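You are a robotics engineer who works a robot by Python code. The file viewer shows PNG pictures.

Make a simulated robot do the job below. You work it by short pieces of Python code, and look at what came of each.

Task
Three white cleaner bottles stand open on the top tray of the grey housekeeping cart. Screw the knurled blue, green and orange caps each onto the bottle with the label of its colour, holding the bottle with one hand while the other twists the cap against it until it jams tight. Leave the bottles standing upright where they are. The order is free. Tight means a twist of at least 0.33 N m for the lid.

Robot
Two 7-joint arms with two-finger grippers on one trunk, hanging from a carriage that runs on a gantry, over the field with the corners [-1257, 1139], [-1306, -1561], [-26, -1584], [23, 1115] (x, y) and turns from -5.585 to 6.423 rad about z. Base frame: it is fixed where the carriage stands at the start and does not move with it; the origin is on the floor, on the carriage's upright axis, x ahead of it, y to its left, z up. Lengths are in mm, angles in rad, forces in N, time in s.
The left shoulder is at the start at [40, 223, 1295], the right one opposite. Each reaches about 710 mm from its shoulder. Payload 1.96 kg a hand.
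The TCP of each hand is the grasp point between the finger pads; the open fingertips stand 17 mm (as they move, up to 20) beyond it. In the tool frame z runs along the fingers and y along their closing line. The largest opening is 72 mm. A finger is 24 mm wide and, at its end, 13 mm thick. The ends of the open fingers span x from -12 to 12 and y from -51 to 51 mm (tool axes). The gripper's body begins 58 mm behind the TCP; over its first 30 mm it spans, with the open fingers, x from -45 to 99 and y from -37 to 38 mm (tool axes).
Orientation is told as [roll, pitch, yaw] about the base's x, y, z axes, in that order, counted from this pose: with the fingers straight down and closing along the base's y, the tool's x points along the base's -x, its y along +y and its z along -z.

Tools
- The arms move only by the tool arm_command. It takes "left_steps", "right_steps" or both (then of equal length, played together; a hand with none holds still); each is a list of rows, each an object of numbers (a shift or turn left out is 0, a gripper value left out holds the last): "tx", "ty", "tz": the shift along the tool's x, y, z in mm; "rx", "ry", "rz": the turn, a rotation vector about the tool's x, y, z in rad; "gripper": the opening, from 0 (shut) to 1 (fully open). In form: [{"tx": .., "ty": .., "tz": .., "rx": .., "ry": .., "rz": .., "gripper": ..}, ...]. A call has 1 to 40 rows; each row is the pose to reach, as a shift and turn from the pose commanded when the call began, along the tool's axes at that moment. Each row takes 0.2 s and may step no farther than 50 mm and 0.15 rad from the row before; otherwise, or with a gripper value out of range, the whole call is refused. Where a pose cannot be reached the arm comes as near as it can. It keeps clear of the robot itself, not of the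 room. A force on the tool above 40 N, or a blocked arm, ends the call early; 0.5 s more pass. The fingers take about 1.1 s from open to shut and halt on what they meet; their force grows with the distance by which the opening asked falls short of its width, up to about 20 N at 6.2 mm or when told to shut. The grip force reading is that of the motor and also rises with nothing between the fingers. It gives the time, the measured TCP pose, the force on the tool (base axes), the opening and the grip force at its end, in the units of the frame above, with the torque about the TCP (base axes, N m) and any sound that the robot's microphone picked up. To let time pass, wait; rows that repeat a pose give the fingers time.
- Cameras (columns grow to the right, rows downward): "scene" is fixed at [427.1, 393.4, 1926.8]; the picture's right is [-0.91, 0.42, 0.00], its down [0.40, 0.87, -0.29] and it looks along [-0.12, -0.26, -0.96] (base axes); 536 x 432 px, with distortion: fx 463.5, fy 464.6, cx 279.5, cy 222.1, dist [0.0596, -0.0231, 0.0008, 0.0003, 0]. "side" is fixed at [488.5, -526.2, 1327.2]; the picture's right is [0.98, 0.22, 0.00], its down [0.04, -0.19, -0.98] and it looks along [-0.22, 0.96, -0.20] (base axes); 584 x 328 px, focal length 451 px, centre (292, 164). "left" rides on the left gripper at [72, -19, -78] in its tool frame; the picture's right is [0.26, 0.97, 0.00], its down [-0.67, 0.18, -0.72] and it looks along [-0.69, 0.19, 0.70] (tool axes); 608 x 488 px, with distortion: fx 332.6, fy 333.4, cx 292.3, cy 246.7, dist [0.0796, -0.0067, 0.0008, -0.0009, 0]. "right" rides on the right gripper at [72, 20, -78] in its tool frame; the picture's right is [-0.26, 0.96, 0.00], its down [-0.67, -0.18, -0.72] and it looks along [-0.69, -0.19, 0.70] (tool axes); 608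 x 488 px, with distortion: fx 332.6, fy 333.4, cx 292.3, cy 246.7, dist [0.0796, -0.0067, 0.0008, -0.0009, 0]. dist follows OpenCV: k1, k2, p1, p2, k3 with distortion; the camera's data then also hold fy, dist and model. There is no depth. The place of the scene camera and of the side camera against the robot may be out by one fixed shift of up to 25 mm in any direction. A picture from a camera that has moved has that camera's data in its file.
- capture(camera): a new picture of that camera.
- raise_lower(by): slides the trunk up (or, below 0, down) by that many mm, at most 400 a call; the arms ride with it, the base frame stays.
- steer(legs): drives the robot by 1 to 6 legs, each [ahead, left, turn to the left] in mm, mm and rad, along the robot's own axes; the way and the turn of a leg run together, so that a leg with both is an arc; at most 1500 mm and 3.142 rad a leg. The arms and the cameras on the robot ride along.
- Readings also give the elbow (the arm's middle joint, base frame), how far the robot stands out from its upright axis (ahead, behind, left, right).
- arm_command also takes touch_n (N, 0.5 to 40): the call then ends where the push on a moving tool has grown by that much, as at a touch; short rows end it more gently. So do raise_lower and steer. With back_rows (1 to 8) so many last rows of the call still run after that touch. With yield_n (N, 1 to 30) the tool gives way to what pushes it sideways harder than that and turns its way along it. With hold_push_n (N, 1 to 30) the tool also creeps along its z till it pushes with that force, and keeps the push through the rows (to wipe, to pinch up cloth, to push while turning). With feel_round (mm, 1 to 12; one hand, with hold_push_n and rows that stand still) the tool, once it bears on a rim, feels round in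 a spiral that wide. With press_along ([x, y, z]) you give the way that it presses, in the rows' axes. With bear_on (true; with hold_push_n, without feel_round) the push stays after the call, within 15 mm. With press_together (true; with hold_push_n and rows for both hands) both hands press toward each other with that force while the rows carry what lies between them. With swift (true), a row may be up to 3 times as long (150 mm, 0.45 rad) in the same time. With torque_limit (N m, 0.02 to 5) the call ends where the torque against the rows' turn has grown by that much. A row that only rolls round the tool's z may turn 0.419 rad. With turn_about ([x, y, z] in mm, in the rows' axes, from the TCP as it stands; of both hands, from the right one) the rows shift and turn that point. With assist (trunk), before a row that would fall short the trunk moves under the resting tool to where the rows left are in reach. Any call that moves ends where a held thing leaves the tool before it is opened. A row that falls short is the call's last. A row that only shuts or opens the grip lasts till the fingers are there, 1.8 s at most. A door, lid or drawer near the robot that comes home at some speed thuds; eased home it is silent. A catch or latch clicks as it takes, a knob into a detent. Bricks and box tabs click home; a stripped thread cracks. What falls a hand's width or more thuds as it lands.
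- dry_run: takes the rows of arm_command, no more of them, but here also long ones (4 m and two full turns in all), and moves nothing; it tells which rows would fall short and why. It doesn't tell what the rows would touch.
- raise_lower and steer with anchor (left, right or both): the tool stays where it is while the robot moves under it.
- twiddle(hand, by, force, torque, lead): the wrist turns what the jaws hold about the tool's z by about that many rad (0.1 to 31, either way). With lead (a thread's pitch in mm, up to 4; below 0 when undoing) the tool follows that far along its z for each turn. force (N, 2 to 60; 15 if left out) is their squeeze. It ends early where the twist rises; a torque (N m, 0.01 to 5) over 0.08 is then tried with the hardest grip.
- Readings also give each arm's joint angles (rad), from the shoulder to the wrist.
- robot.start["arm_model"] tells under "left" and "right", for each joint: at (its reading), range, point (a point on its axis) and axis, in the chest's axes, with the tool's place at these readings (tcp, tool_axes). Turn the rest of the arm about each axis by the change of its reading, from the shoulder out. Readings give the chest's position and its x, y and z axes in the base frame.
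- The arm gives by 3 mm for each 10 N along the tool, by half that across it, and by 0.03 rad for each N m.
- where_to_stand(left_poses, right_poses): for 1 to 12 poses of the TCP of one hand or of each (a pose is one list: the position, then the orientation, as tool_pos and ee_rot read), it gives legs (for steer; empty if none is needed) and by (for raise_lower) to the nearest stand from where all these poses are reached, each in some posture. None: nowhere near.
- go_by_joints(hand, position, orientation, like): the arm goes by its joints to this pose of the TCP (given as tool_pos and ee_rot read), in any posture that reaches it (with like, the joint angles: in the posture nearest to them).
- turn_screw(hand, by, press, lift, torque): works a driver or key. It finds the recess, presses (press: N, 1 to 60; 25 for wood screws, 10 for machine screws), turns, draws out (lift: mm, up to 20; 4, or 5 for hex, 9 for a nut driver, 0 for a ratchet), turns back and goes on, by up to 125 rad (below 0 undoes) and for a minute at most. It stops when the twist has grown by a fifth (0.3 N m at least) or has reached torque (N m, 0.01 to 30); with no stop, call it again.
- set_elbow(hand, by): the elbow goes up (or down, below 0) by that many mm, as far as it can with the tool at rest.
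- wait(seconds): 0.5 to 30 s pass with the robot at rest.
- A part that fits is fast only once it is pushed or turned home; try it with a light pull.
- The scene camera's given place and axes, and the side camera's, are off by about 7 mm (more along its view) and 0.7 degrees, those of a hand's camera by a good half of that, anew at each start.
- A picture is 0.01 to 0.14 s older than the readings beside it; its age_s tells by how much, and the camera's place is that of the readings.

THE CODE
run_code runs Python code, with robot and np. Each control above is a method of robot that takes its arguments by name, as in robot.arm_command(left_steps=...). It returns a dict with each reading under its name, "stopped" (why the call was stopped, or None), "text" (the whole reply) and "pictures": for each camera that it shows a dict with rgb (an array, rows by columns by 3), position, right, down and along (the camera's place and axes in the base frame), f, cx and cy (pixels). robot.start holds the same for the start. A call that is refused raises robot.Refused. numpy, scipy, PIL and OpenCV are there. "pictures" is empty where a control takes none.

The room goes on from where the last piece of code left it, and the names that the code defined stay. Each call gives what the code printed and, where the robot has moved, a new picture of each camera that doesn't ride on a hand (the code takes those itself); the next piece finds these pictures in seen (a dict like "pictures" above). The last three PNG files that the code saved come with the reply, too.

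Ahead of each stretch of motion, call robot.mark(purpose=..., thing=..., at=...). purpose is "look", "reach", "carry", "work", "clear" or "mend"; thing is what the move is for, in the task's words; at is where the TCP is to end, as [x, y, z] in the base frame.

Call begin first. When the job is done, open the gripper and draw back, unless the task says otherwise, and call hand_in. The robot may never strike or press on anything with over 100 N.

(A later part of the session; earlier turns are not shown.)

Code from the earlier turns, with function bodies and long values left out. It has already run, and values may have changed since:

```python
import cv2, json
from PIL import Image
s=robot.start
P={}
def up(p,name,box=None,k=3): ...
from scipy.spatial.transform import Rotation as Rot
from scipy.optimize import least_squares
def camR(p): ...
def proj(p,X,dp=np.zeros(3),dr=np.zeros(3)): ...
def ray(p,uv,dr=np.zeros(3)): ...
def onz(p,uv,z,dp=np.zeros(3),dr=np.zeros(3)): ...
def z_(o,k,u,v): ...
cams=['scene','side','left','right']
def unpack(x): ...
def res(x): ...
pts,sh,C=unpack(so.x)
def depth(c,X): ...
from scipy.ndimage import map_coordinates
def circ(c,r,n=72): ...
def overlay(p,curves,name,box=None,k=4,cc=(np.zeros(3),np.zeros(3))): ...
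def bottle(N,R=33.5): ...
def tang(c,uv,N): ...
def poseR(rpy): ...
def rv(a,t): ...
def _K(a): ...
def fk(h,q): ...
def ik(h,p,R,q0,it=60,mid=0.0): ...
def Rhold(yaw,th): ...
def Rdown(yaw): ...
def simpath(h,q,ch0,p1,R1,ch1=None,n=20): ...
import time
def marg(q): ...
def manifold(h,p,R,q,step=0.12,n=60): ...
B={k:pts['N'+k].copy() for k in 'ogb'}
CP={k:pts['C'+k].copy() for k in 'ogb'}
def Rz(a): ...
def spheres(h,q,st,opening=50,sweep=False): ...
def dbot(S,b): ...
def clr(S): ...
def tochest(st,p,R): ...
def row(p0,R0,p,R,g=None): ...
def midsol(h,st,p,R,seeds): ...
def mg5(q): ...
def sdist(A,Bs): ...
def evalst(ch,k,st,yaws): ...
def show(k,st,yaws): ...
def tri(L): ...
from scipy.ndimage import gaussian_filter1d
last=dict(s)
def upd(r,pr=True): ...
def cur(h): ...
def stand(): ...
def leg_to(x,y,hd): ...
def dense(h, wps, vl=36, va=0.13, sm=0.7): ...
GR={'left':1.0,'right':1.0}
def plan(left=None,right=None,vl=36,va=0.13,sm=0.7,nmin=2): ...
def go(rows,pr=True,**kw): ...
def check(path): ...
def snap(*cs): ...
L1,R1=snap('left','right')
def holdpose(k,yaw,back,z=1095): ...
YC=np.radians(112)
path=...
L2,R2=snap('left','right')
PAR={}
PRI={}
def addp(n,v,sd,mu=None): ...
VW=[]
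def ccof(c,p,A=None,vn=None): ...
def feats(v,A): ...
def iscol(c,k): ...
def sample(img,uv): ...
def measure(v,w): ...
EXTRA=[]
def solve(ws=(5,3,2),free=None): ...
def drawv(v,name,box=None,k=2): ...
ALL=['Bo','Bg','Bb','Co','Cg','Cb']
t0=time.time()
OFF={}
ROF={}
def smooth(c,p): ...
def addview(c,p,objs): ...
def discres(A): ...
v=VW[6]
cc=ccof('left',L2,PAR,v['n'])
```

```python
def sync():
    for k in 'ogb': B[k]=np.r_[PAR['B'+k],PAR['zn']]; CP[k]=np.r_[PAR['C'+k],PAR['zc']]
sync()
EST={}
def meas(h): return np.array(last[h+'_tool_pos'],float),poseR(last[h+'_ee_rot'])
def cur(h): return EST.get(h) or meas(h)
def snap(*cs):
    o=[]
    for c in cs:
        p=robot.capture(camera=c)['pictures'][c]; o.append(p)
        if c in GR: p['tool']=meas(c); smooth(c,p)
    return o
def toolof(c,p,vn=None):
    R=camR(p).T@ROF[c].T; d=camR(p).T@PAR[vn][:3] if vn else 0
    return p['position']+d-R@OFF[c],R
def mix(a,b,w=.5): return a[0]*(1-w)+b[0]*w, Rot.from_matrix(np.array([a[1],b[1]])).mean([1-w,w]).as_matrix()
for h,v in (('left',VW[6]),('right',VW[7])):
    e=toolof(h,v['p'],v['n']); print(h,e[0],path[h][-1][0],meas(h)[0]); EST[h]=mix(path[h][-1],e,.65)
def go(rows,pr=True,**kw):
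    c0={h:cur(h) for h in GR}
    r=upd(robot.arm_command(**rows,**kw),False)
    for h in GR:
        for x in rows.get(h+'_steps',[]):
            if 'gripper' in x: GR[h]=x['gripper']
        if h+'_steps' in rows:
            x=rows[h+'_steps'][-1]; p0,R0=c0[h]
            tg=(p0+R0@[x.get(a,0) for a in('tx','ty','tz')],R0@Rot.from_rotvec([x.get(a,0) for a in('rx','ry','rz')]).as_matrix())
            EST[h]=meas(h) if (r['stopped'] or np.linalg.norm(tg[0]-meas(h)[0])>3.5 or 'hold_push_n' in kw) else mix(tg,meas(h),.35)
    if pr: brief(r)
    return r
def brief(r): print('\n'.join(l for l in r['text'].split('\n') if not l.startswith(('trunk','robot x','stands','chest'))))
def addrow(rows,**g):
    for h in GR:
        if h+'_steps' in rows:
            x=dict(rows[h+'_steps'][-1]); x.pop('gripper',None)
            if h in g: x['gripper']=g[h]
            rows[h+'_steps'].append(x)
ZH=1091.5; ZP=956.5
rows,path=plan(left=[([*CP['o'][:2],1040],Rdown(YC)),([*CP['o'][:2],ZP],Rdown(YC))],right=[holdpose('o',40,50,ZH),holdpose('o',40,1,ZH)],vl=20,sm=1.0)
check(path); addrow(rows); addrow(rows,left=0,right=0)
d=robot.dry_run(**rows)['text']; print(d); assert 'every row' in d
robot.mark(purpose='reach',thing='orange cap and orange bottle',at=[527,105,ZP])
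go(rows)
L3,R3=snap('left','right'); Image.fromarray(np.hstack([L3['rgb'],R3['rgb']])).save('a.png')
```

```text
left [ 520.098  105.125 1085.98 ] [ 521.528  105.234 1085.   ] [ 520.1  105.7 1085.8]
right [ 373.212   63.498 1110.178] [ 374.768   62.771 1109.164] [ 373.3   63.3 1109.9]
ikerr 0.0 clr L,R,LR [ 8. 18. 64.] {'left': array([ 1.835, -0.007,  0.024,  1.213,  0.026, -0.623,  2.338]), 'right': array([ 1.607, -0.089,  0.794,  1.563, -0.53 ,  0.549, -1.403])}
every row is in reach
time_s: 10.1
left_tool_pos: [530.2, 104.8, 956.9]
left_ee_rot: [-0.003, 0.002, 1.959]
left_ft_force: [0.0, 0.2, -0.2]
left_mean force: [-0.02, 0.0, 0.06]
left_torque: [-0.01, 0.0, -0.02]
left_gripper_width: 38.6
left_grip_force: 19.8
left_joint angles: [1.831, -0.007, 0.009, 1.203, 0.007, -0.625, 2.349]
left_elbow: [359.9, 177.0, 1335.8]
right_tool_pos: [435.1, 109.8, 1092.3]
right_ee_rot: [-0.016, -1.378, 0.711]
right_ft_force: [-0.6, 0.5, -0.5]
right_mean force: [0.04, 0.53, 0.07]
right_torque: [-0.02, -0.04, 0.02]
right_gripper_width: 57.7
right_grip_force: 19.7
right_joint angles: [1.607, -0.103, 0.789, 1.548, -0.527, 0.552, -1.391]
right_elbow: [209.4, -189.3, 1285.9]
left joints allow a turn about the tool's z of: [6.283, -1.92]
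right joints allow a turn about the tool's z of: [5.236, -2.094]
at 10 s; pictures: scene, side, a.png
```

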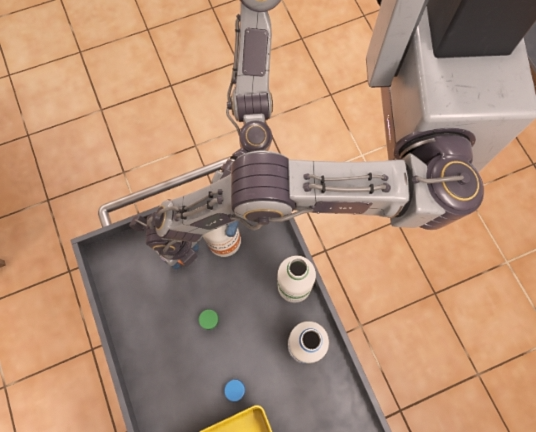

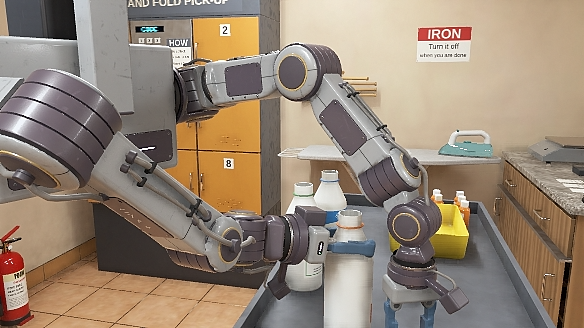

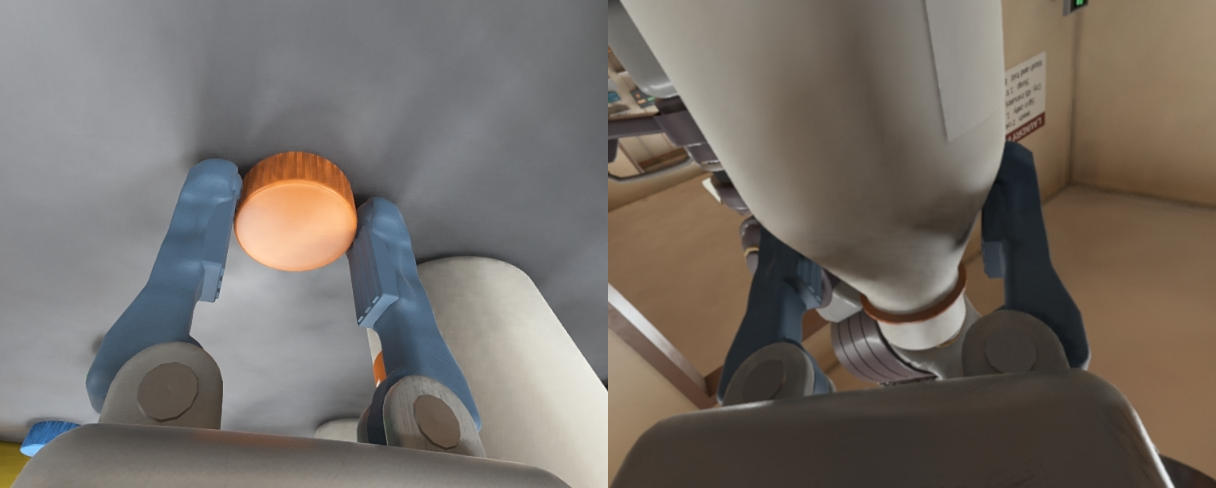

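```python
def intool(c,p):
    q=dict(p); q['position']=OFF[c]; q['right'],q['down'],q['along']=ROF[c].T; return q,ccof(c,q)
def edgefit(p,cc,model,x0,ws=(8,4,2),thr=6,pri=None):
    img=cv2.GaussianBlur(np.asarray(p['rgb']).astype(np.float32),(0,0),0.6); x=np.array(x0,float)
    for w in ws:
        X,Tn=model(x); uv=proj(p,X,*cc); t=proj(p,X+Tn*.1,*cc)-uv; n=np.c_[t[:,1],-t[:,0]]; n/=np.linalg.norm(n,axis=1)[:,None]
        ss=np.arange(-w,w+.01,.2); I=[];E=[]
        for i in range(len(X)):
            g=np.linalg.norm(gaussian_filter1d(sample(img,uv[i]+ss[:,None]*n[i]),2,axis=0,order=1),axis=1)*5; j=np.argmax(g)
            if g[j]>thr: I.append(i); E.append(uv[i]+ss[j]*n[i])
        E=np.array(E)
        def f(x):
            r=((proj(p,model(x)[0][I],*cc)-E)*n[I]).sum(1)
            return np.r_[r,(x-x0)/np.array(pri)] if pri is not None else r
        so=least_squares(f,x,loss='cauchy',f_scale=max(.5,w/5)); x=so.x
    return x,float(np.median(abs(so.fun))),len(I)
def arc(c,r,a): return np.c_[c[0]+r*np.cos(a),c[1]+r*np.sin(a),np.full(len(a),c[2])],np.c_[-np.sin(a),np.cos(a),0*a]
def capfit(p,name='a.png'):
    q,cc=intool('left',p)
    x,e,n=edgefit(q,cc,lambda x:arc(x,19.75,np.linspace(0,2*np.pi,90,endpoint=False)),[0,0,7]); print('cap top in tool',x,e,n)
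    y,e,n=edgefit(q,cc,lambda y:arc([x[0],x[1],y[0]],20,np.linspace(-1.3,.8,30)),[x[2]+16]); print('bottom',y,e)
    overlay(q,[circ(x,19.75),circ([x[0],x[1],y[0]],20)],name,(160,90,440,320),4,cc); return np.r_[x[:2],y]
cin=capfit(L3)
t,R=toolof('left',L3); print(t,EST['left'][0],t+R@cin)
print(toolof('right',R3)[0],EST['right'][0])
def bcurves(k): return [circ(B[k],17.2),circ(B[k]-[0,0,18],20),circ(B[k]-[0,0,43],27),circ(B[k]-[0,0,80],36.3),circ(B[k]-[0,0,100],36.3)]
overlay(R3,bcurves('o'),'b.png',None,2,ccof('right',R3))
```

```text
cap top in tool [-1.753  0.984  7.177] 0.3296725128616922 90
bottom [23.016] 0.4118815106040279
[528.969 104.756 956.919] [528.184 104.889 956.64 ] [527.47  105.984 933.897]
[ 435.108  109.522 1091.912] [ 435.387  109.489 1091.903]
at 10 s; pictures: a.png, b.png
```

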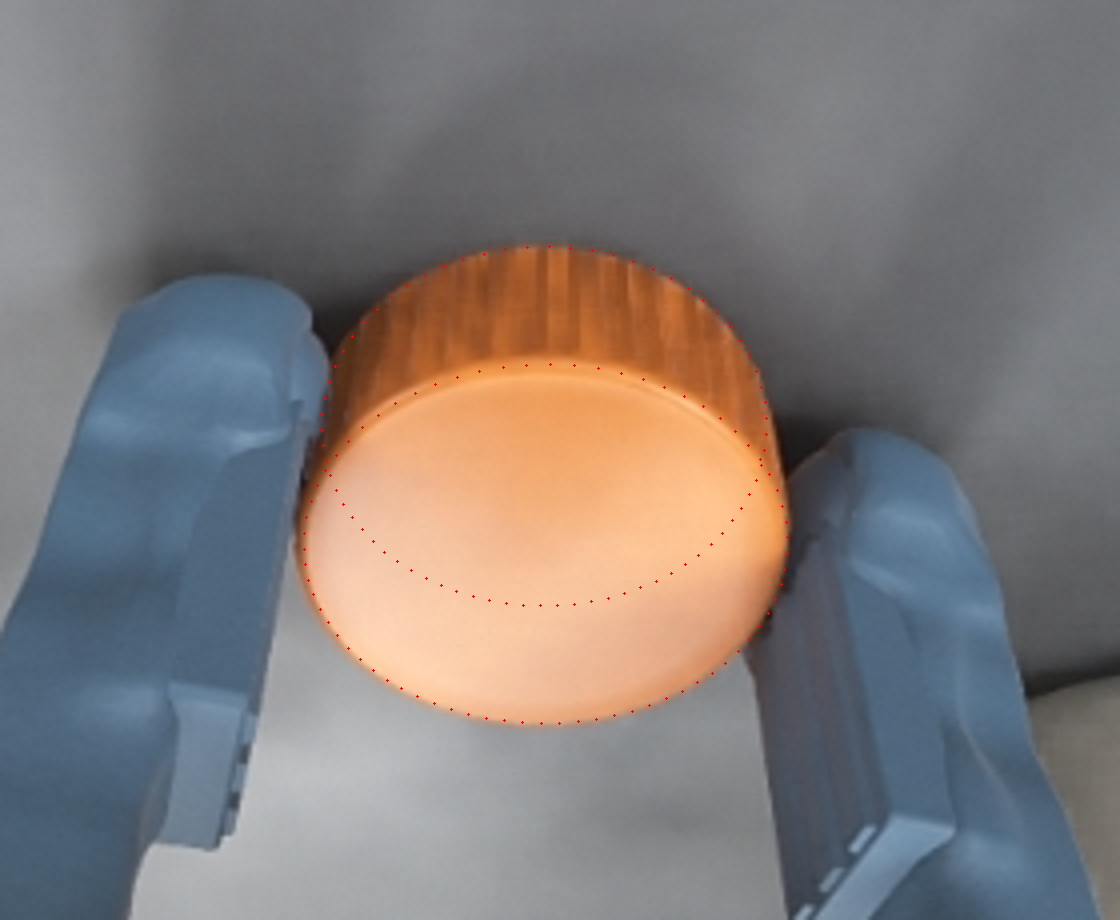

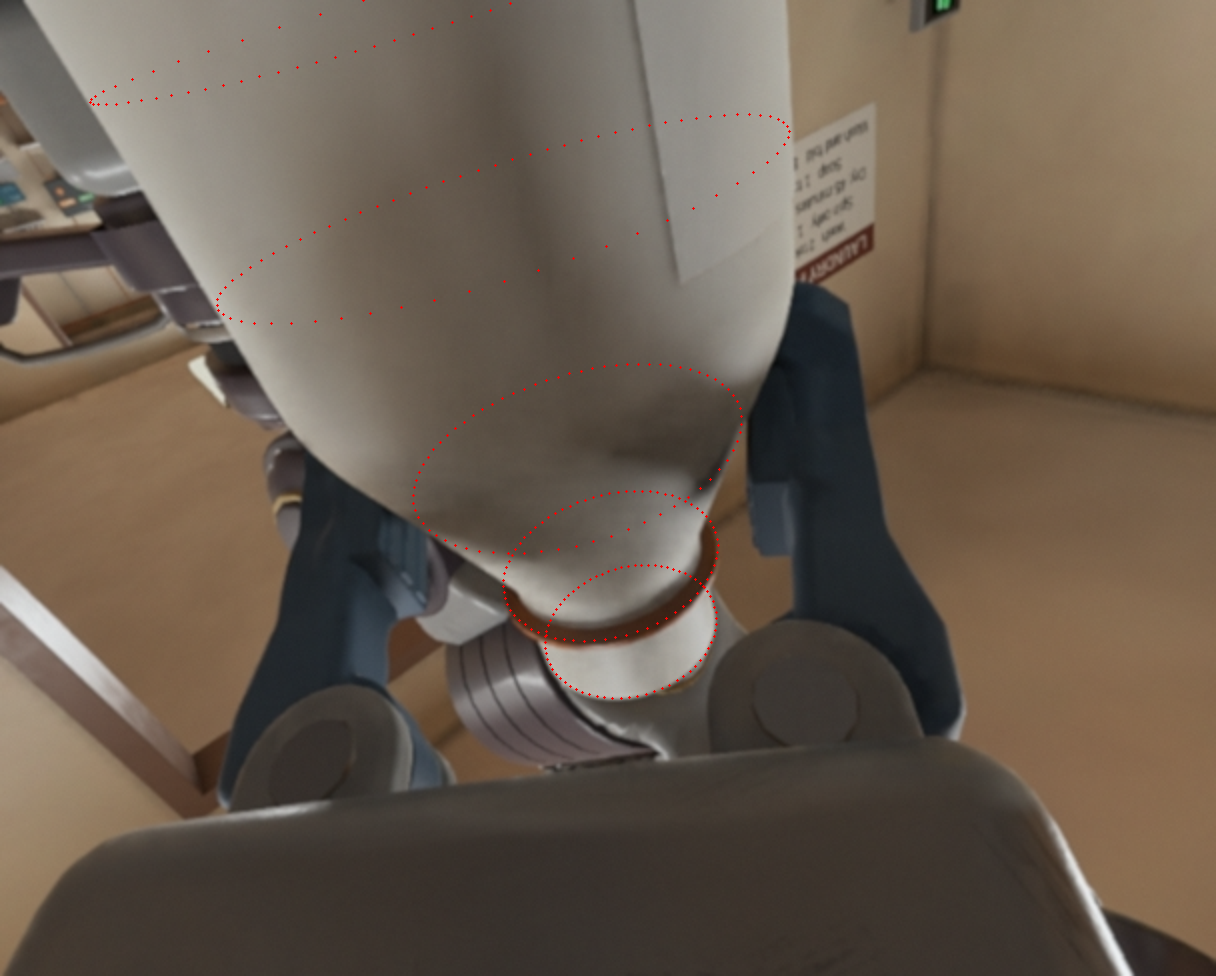

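```python
cin=np.array([-1.5,0.5,23.])
EST['left']=mix(EST['left'],toolof('left',L3),0.0)
def over(k,yaw,gap): R=Rdown(np.radians(yaw)); return B[k]+[0,0,gap]-R@cin,R
pe,Re=over('o',128,11)
rows,path=plan(left=[([531,105,1010],Rdown(YC)),([528,106,1150],Rdown(YC+.1)),([490,108,1190],Rdown(YC+.2)),(pe+[6,0,20],Re),(pe,Re)],vl=30,sm=0.8)
check(path); d=robot.dry_run(**rows)['text']; print(d); assert 'every row' in d
robot.mark(purpose='carry',thing='orange cap',at=[436,110,1143])
go(rows)
L4,R4=snap('left','right'); up(L4,'a.png',(160,60,440,300),4); up(R4,'b.png',(190,220,450,420),4)
```

```text
ikerr 0.0 clr L,R,LR [14. 15. 66.] {'left': array([ 2.658,  0.011,  0.161,  1.872,  0.119, -0.79 ,  2.673]), 'right': array([ 1.607, -0.103,  0.789,  1.548, -0.527,  0.552, -1.391])}
every row is in reach
time_s: 13.3
left_tool_pos: [438.2, 110.1, 1166.0]
left_ee_rot: [-0.006, 0.003, 2.238]
left_ft_force: [-0.6, 0.2, -0.4]
left_torque: [0.01, 0.02, 0.02]
left_gripper_width: 38.6
left_grip_force: 19.9
left_joint angles: [2.662, -0.005, 0.136, 1.878, 0.087, -0.782, 2.684]
left_elbow: [252.9, 218.5, 1515.8]
right_tool_pos: [435.2, 109.7, 1092.3]
right_ee_rot: [-0.016, -1.379, 0.711]
right_ft_force: [-1.1, 0.3, 0.6]
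right_torque: [-0.03, -0.06, 0.01]
right_gripper_width: 57.7
right_grip_force: 20.1
right_joint angles: [1.607, -0.103, 0.789, 1.546, -0.527, 0.552, -1.391]
right_elbow: [209.4, -188.3, 1283.4]
left joints allow a turn about the tool's z of: [2.443, -0.524]
at 13 s; pictures: scene, side, a.png, b.png
```

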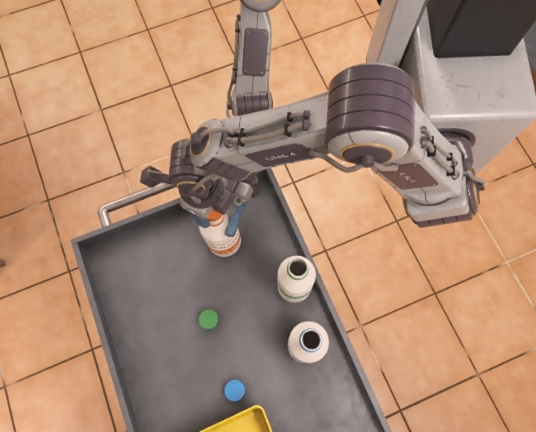

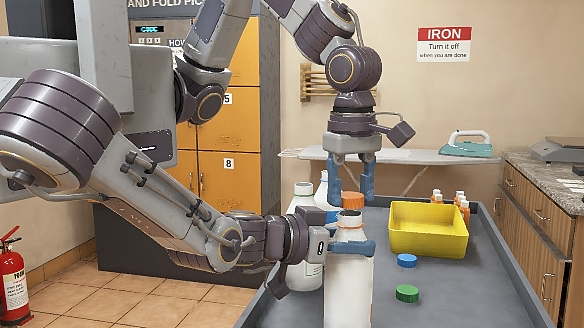

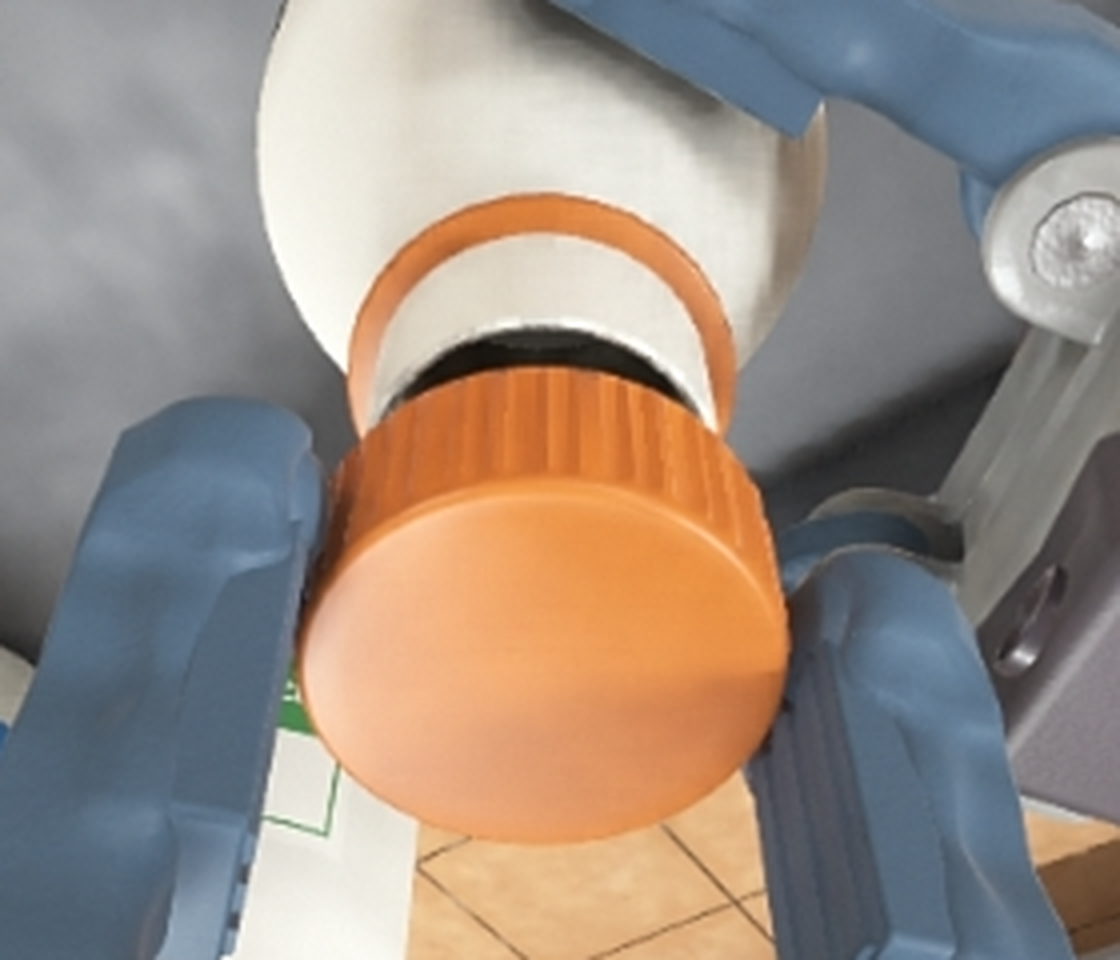

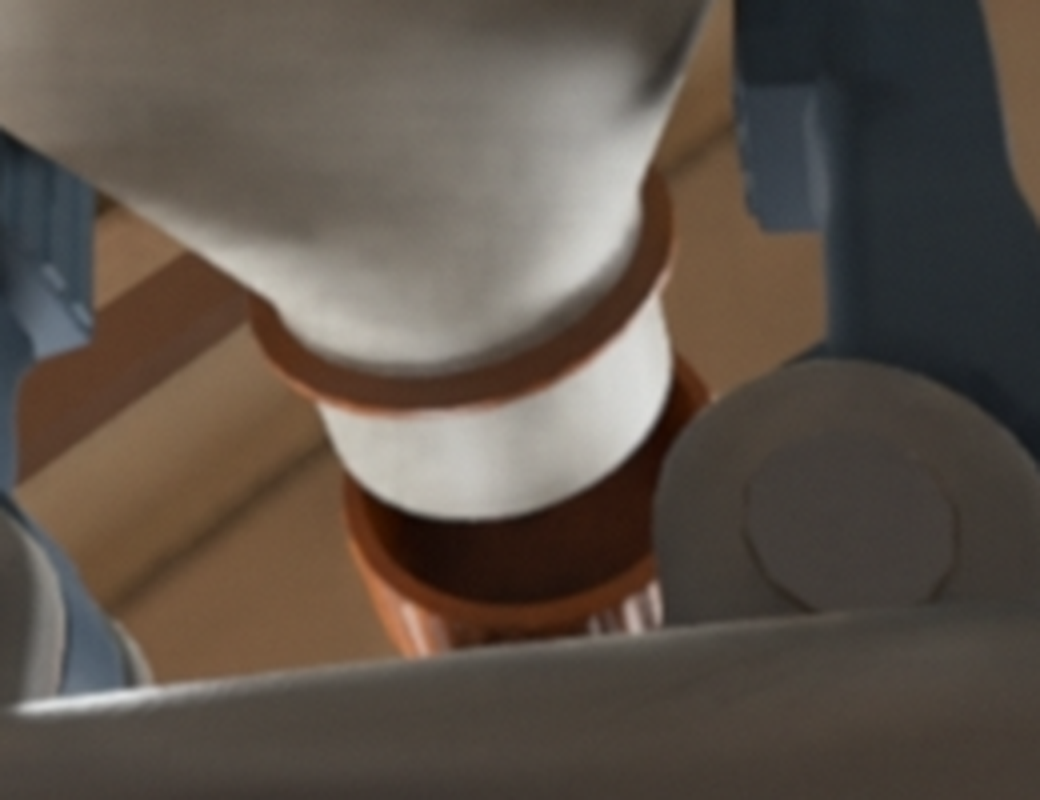

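```python
def cat(*L): return np.vstack([a[0] for a in L]),np.vstack([a[1] for a in L])
def align(k,Lp,Rp,pics=True):
    t,R=toolof('left',Lp); c0=t+R@cin; out=[]
    for c,p,box,nm in (('left',Lp,(160,60,440,300),'a.png'),('right',Rp,(190,220,450,420),'b.png')):
        cc=ccof(c,p); O=p['position']+cc[0]; pc=np.arctan2(*(O-B[k])[1::-1]); e=np.array([-np.sin(pc),np.cos(pc),0]); ez=np.array([0,0,1.])
        a=pc+np.linspace(-1.35,1.35,50)
        if c=='left':
            nm_=lambda x:arc(B[k]+e*x[0]+ez*(x[1]-17),x[2],a); xn,en,_=edgefit(p,cc,nm_,[0,0,17.1],(4,3,2),pri=[9,9,1])
            cm_=lambda x:arc(c0+e*x[0]+ez*(x[1]+16),x[2],pc+np.pi+np.linspace(-1.7,1.7,50)); xc,ec,_=edgefit(p,cc,cm_,[0,0,20],(5,3,2),pri=[9,9,1])
        else:
            nm_=lambda x:arc(B[k]+e*x[0]+ez*x[1],x[2],a); xn,en,_=edgefit(p,cc,nm_,[0,0,17.1],(6,3,2),pri=[9,9,1])
            aa=a[[proj(p,arc(c0,20,np.array([u]))[0],*cc)[0,0]<350 for u in a]]
            cm_=lambda x:arc(c0+e*x[0]+ez*x[1],x[2],aa[3:]); xc,ec,_=edgefit(p,cc,cm_,[0,0,18],(3,2,2),thr=3,pri=[9,9,.3])
        print(c,'neck',xn,round(en,2),'cap',xc,round(ec,2),'gap',(c0[2]+xc[1]-B[k][2]-xn[1]).round(1))
        out.append((e[:2],e@(B[k]-c0)+xn[0]-xc[0]))
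        if pics: overlay(p,[nm_(xn)[0],cm_(xc)[0],circ(c0+e*xc[0]+ez*xc[1],20)],nm,box,4,cc)
    d=np.linalg.solve(np.array([o[0] for o in out]),[o[1] for o in out]); print('cap at',c0,'shift needed',d,[o[1] for o in out]); return d
capfit(L4,'c.png')
dd=align('o',L4,R4)
for dz in (15,25):
    print(dz,robot.dry_run(left_steps=[dict(tz=dz)]+[dict(tz=dz,rz=0.2*i) for i in range(1,29)])['text'])
```

```text
cap top in tool [-2.17   0.985  7.26 ] 0.42301869174543016 90
bottom [23.909] 0.23755938497747375
left neck [ 0.728 -1.275 17.365] 0.08 cap [-0.063  0.367 19.772] 0.17 gap 11.5
right neck [ 0.411  0.211 17.239] 0.01 cap [ 0.076  2.956 18.004] 0.11 gap 12.7
cap at [ 436.567  110.725 1143.292] shift needed [ 0.817 -0.577] [np.float64(0.0031718182695564395), np.float64(0.8901894502762078)]
15 every row is in reach
25 every row is in reach
at 13 s; pictures: scene, side, c.png, a.png, b.png
```

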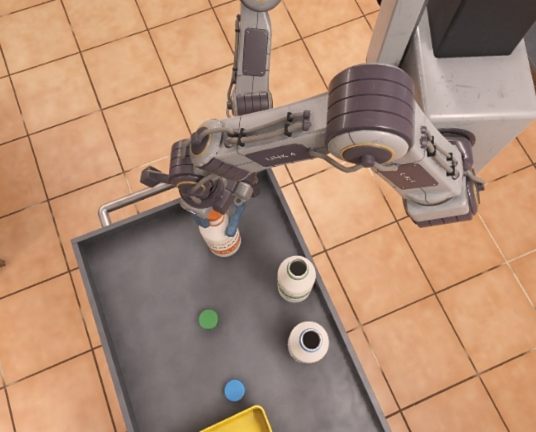

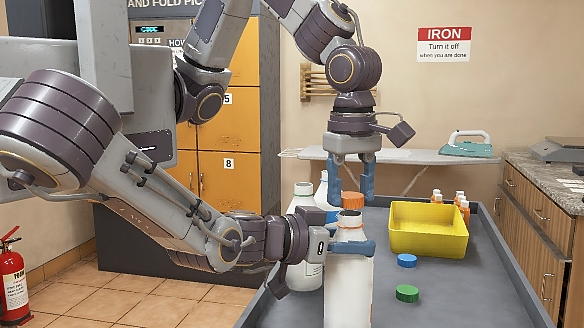

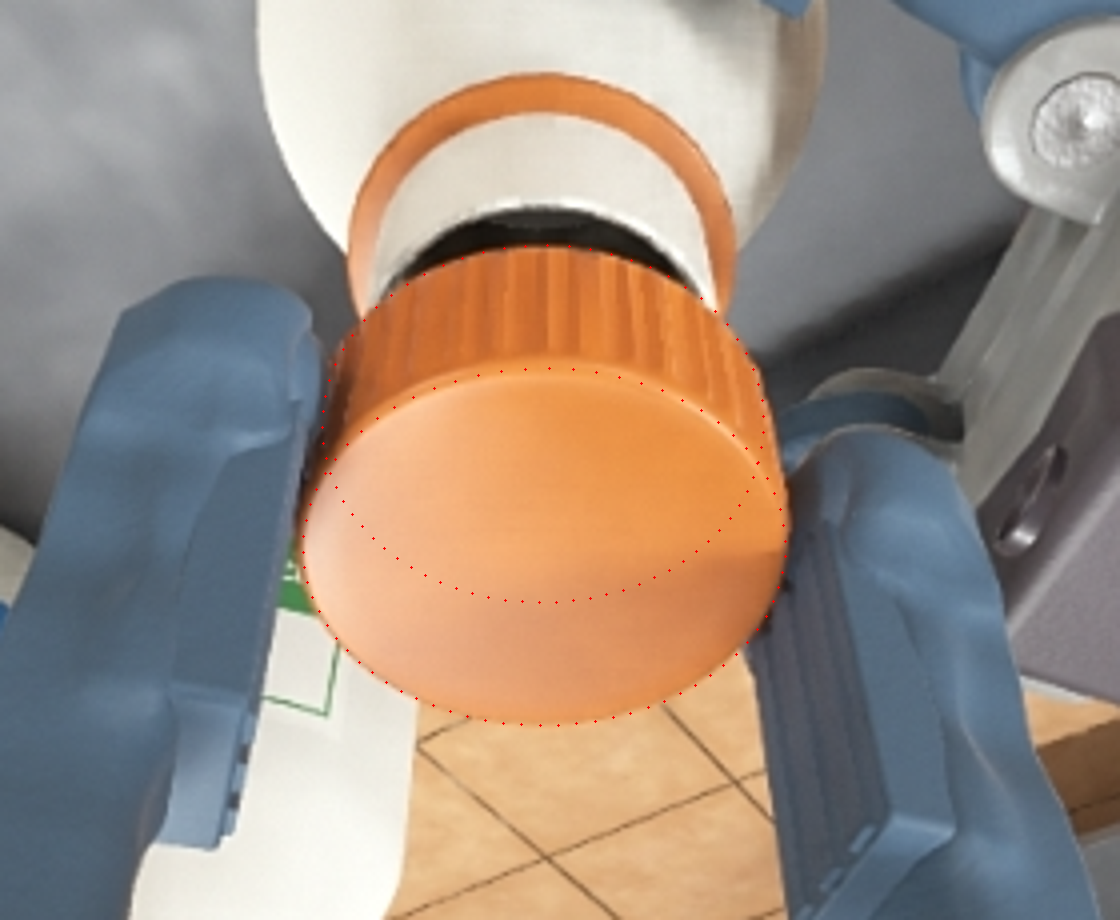

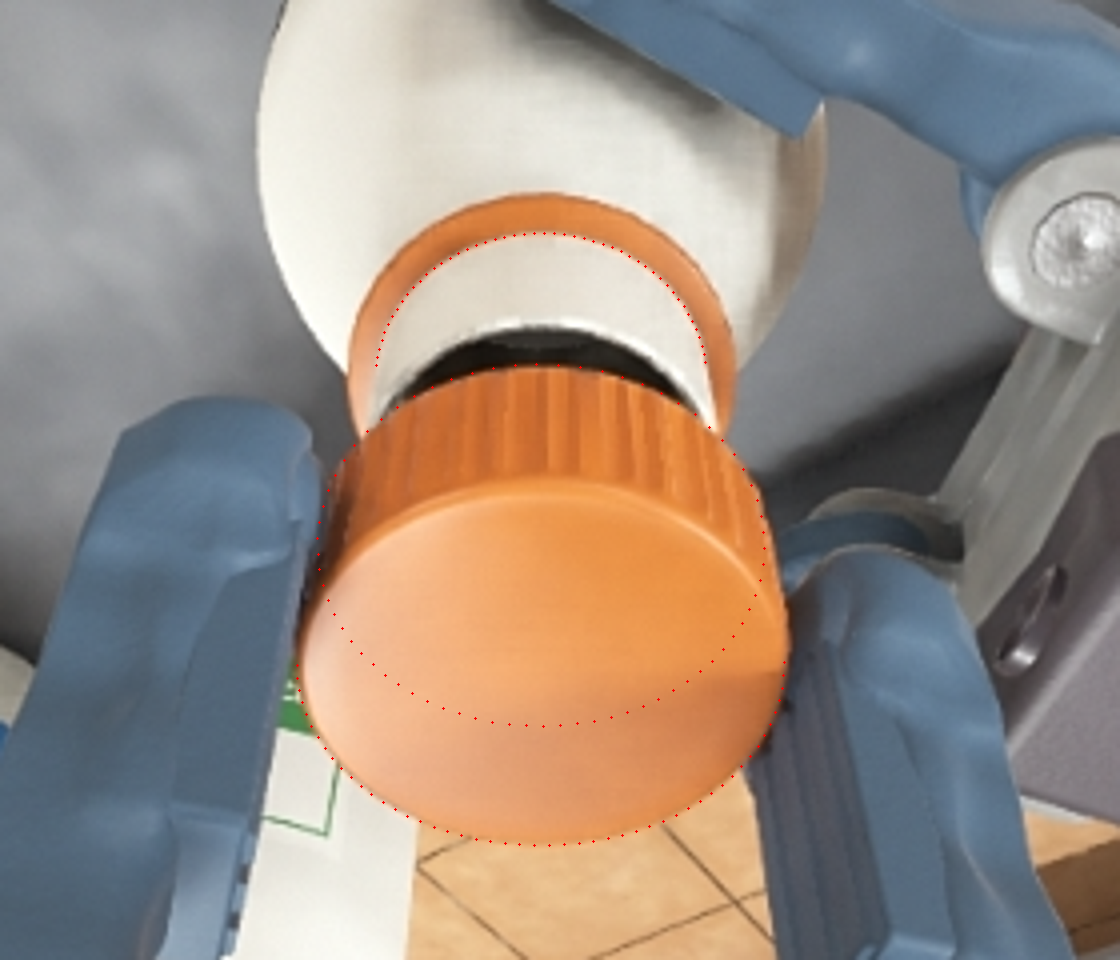

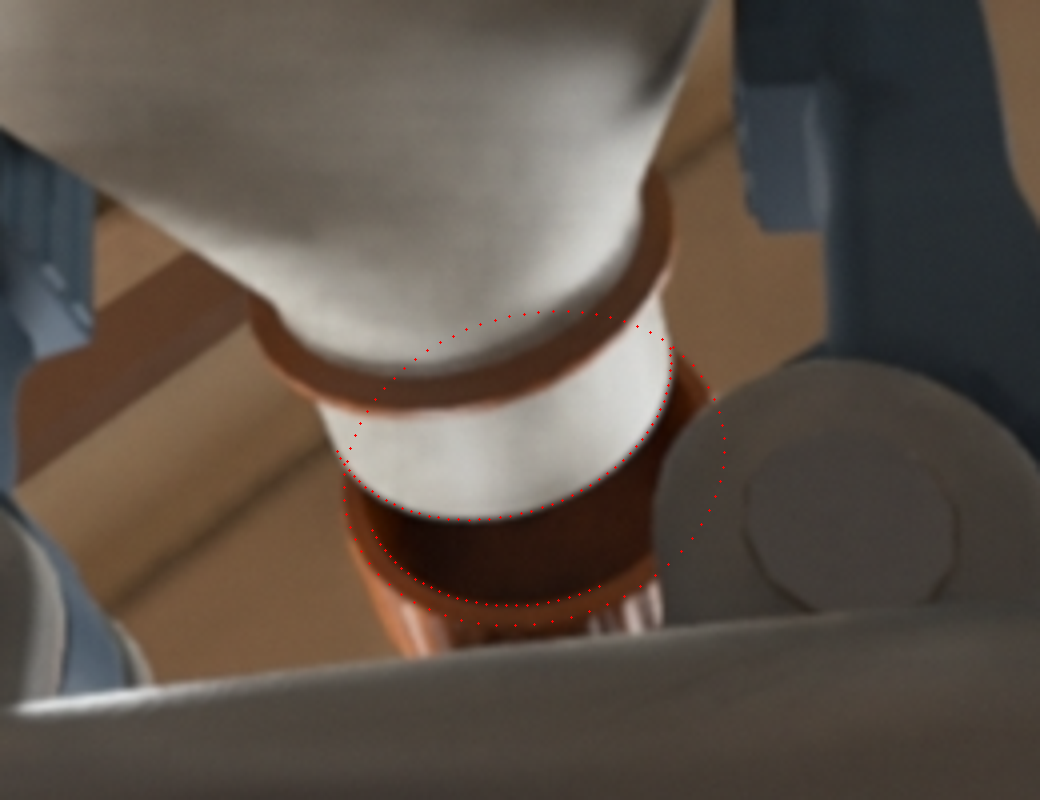

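```python
def seat(dd,depth=28,tn=4):
    p0,R0=cur('left'); rows=[]
    for i,dz in enumerate(list(np.arange(3.5,10.6,3.5))+list(np.arange(12.5,depth+.1,2))):
        rows.append(row(p0,R0,p0+np.r_[np.array(dd)*min(1,(i+1)/2),-dz],R0))
    r=go(dict(left_steps=rows),touch_n=tn); print('went down',p0[2]-meas('left')[0][2]); return r
robot.mark(purpose='carry',thing='orange cap',at=[437,110,1144])
seat(dd*0.8)
def look():
    Lp,Rp=snap('left','right'); up(Lp,'a.png',(160,60,440,300),3); up(Rp,'b.png',(190,220,450,420),3.6)
    Image.fromarray(np.hstack([np.array(Image.open('a.png')),np.array(Image.open('b.png'))])).save('a.png')
    S,=snap('side'); up(S,'b.png',(230,110,430,280),5); return Lp,Rp
L5,R5=look()
```

```text
time_s: 16.1
left_tool_pos: [438.4, 109.4, 1145.3]
left_ee_rot: [-0.006, 0.003, 2.238]
left_ft_force: [-0.3, 1.2, 0.4]
left_torque: [-0.03, 0.0, 0.02]
left_gripper_width: 38.6
left_grip_force: 19.9
left_joint angles: [2.606, -0.005, 0.138, 1.883, 0.091, -0.721, 2.684]
left_elbow: [264.0, 209.9, 1499.7]
right_tool_pos: [435.3, 109.6, 1092.4]
right_ee_rot: [-0.011, -1.382, 0.709]
right_ft_force: [0.0, -0.8, 0.6]
right_torque: [-0.05, 0.0, 0.02]
right_gripper_width: 57.7
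right_grip_force: 18.7
right_joint angles: [1.607, -0.103, 0.789, 1.548, -0.525, 0.552, -1.389]
right_elbow: [210.0, -190.5, 1288.9]
left joints allow a turn about the tool's z of: [2.618, -0.524]
stopped in row 11 (left hand): the force on the tool changed by as much as was asked; the commanded pose now lies on the row's line, as far along as the tool got
went down 21.600633149615305
at 16 s; pictures: scene, side, a.png, b.png
```

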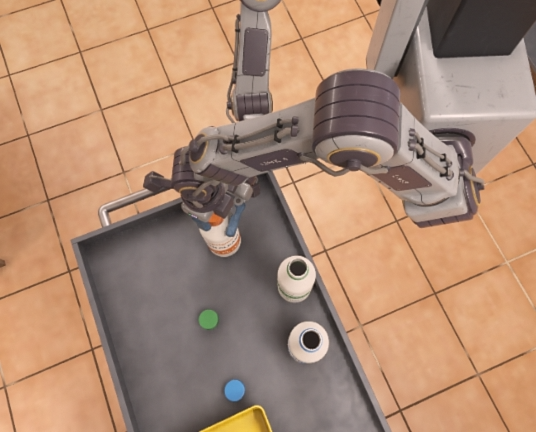

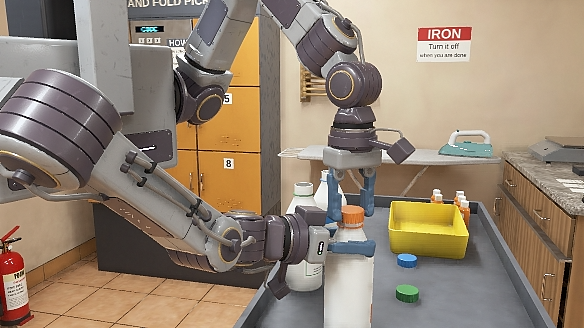

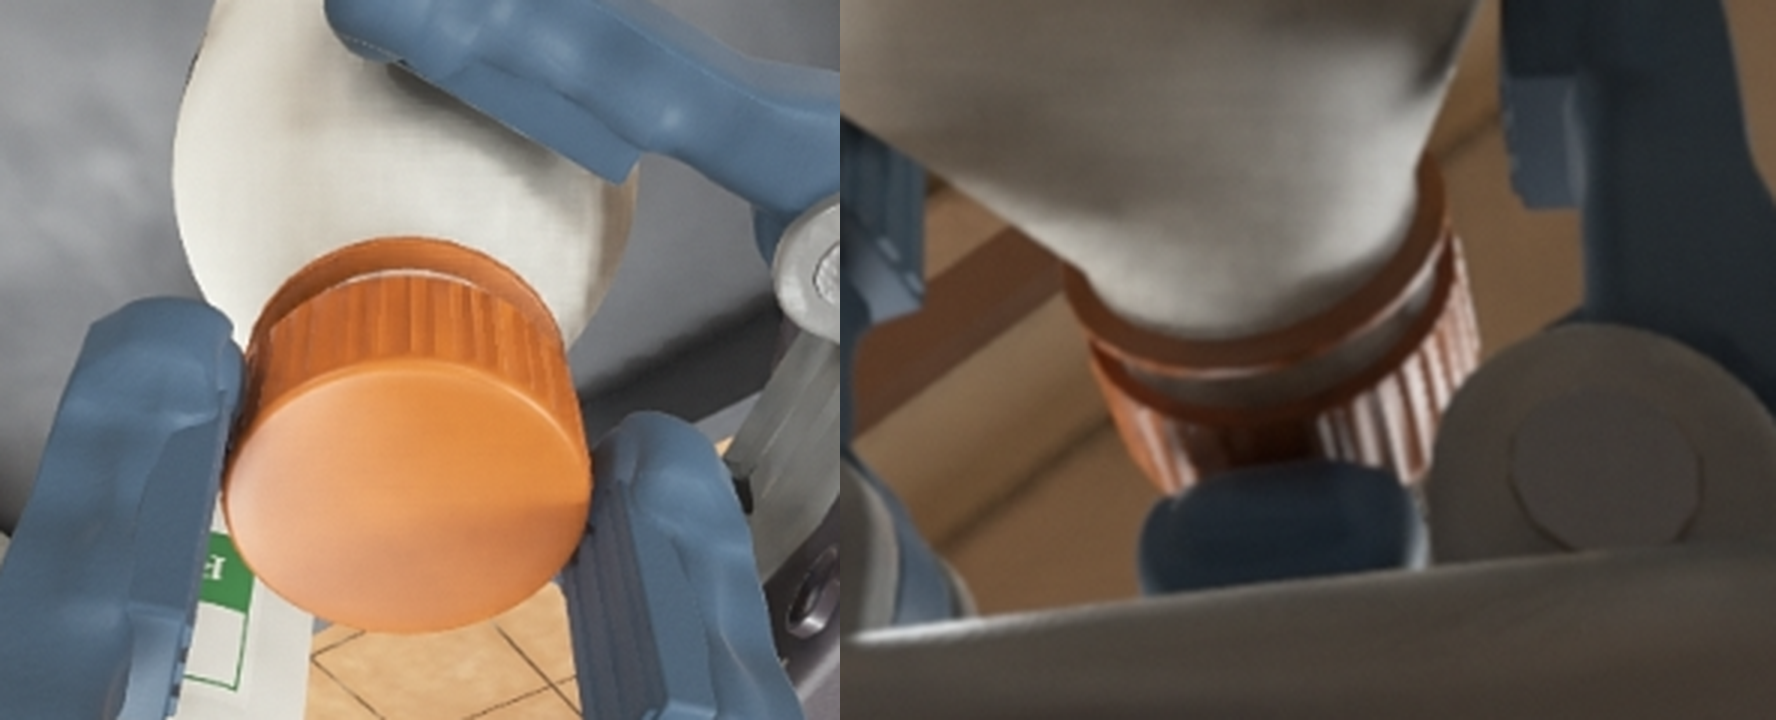

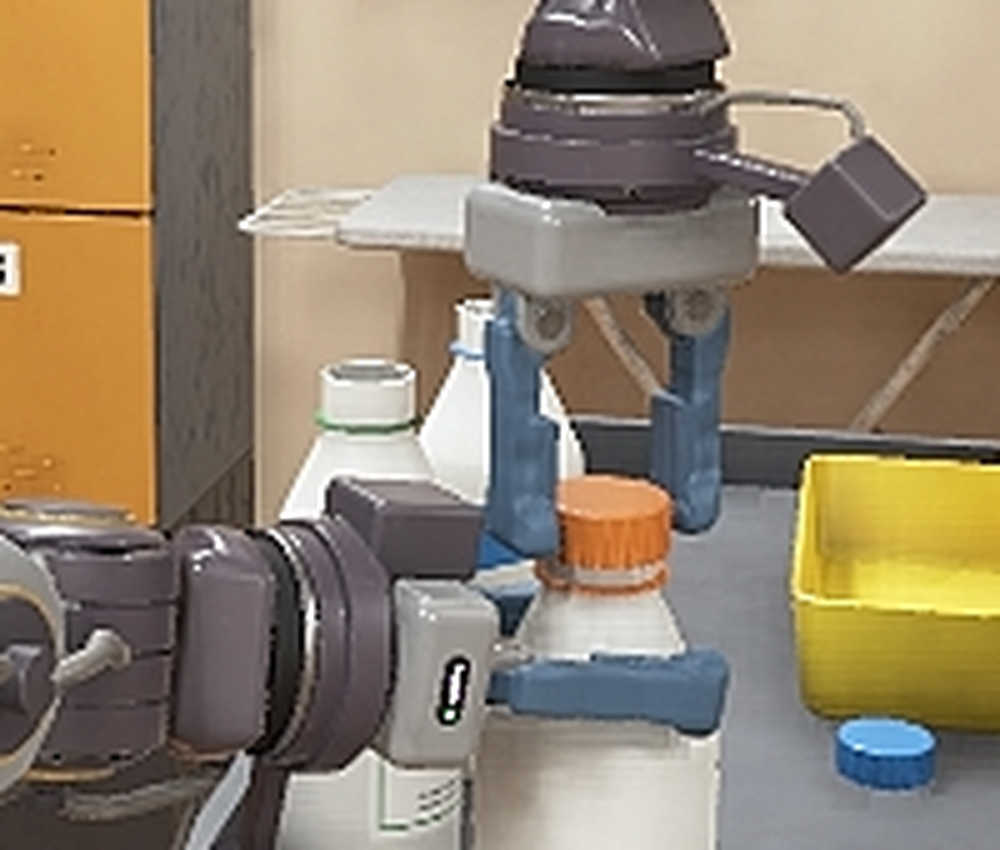

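```python
def twist(total,step,lim,push=5):
    n=int(np.ceil(total/step)); rows=[dict(rz=float(total*(i+1)/n)) for i in range(n)]
    y0=last['left_ee_rot'][2]; z0=last['left_tool_pos'][2]
    r=go(dict(left_steps=rows),hold_push_n=push,torque_limit=lim,turn_about=[float(cin[0]),float(cin[1]),15.])
    print('turned',(y0-last['left_ee_rot'][2]+.05)%(2*np.pi)-.05,'sank',z0-last['left_tool_pos'][2]); return r
cin=np.array([-1.6,0.4,23.])
robot.mark(purpose='work',thing='orange cap',at=[436,110,1142])
try: twist(5.5,0.2,0.25)
except robot.Refused as e:
    print(e); twist(5.5,0.145,0.25)
L6,R6=look(); up(R6,'c.png',None,1.5)
```

```text
time_s: 21.5
left_tool_pos: [439.0, 112.1, 1141.6]
left_ee_rot: [-0.002, -0.003, -2.304]
left_ft_force: [0.4, 1.2, -0.7]
left_torque: [0.03, -0.02, -0.44]
left_gripper_width: 38.6
left_grip_force: 19.5
left_joint angles: [2.562, -0.342, -0.272, 1.861, -0.567, -0.677, -1.59]
left_elbow: [237.7, 141.8, 1489.8]
right_tool_pos: [435.8, 109.3, 1091.9]
right_ee_rot: [0.0, -1.379, 0.7]
right_ft_force: [-1.0, -1.1, 1.9]
right_torque: [-0.01, 0.02, 0.4]
right_gripper_width: 56.8
right_grip_force: 17.8
right_joint angles: [1.613, -0.099, 0.791, 1.553, -0.524, 0.55, -1.386]
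right_elbow: [209.1, -192.1, 1283.9]
left joints allow a turn about the tool's z of: [0.0, -5.061]
stopped in row 25 (left hand): the torque grew by the amount asked; the commanded pose is now the measured one
turned 4.542 sank 3.7000000000000455
at 22 s; pictures: scene, side, a.png, b.png, c.png
```

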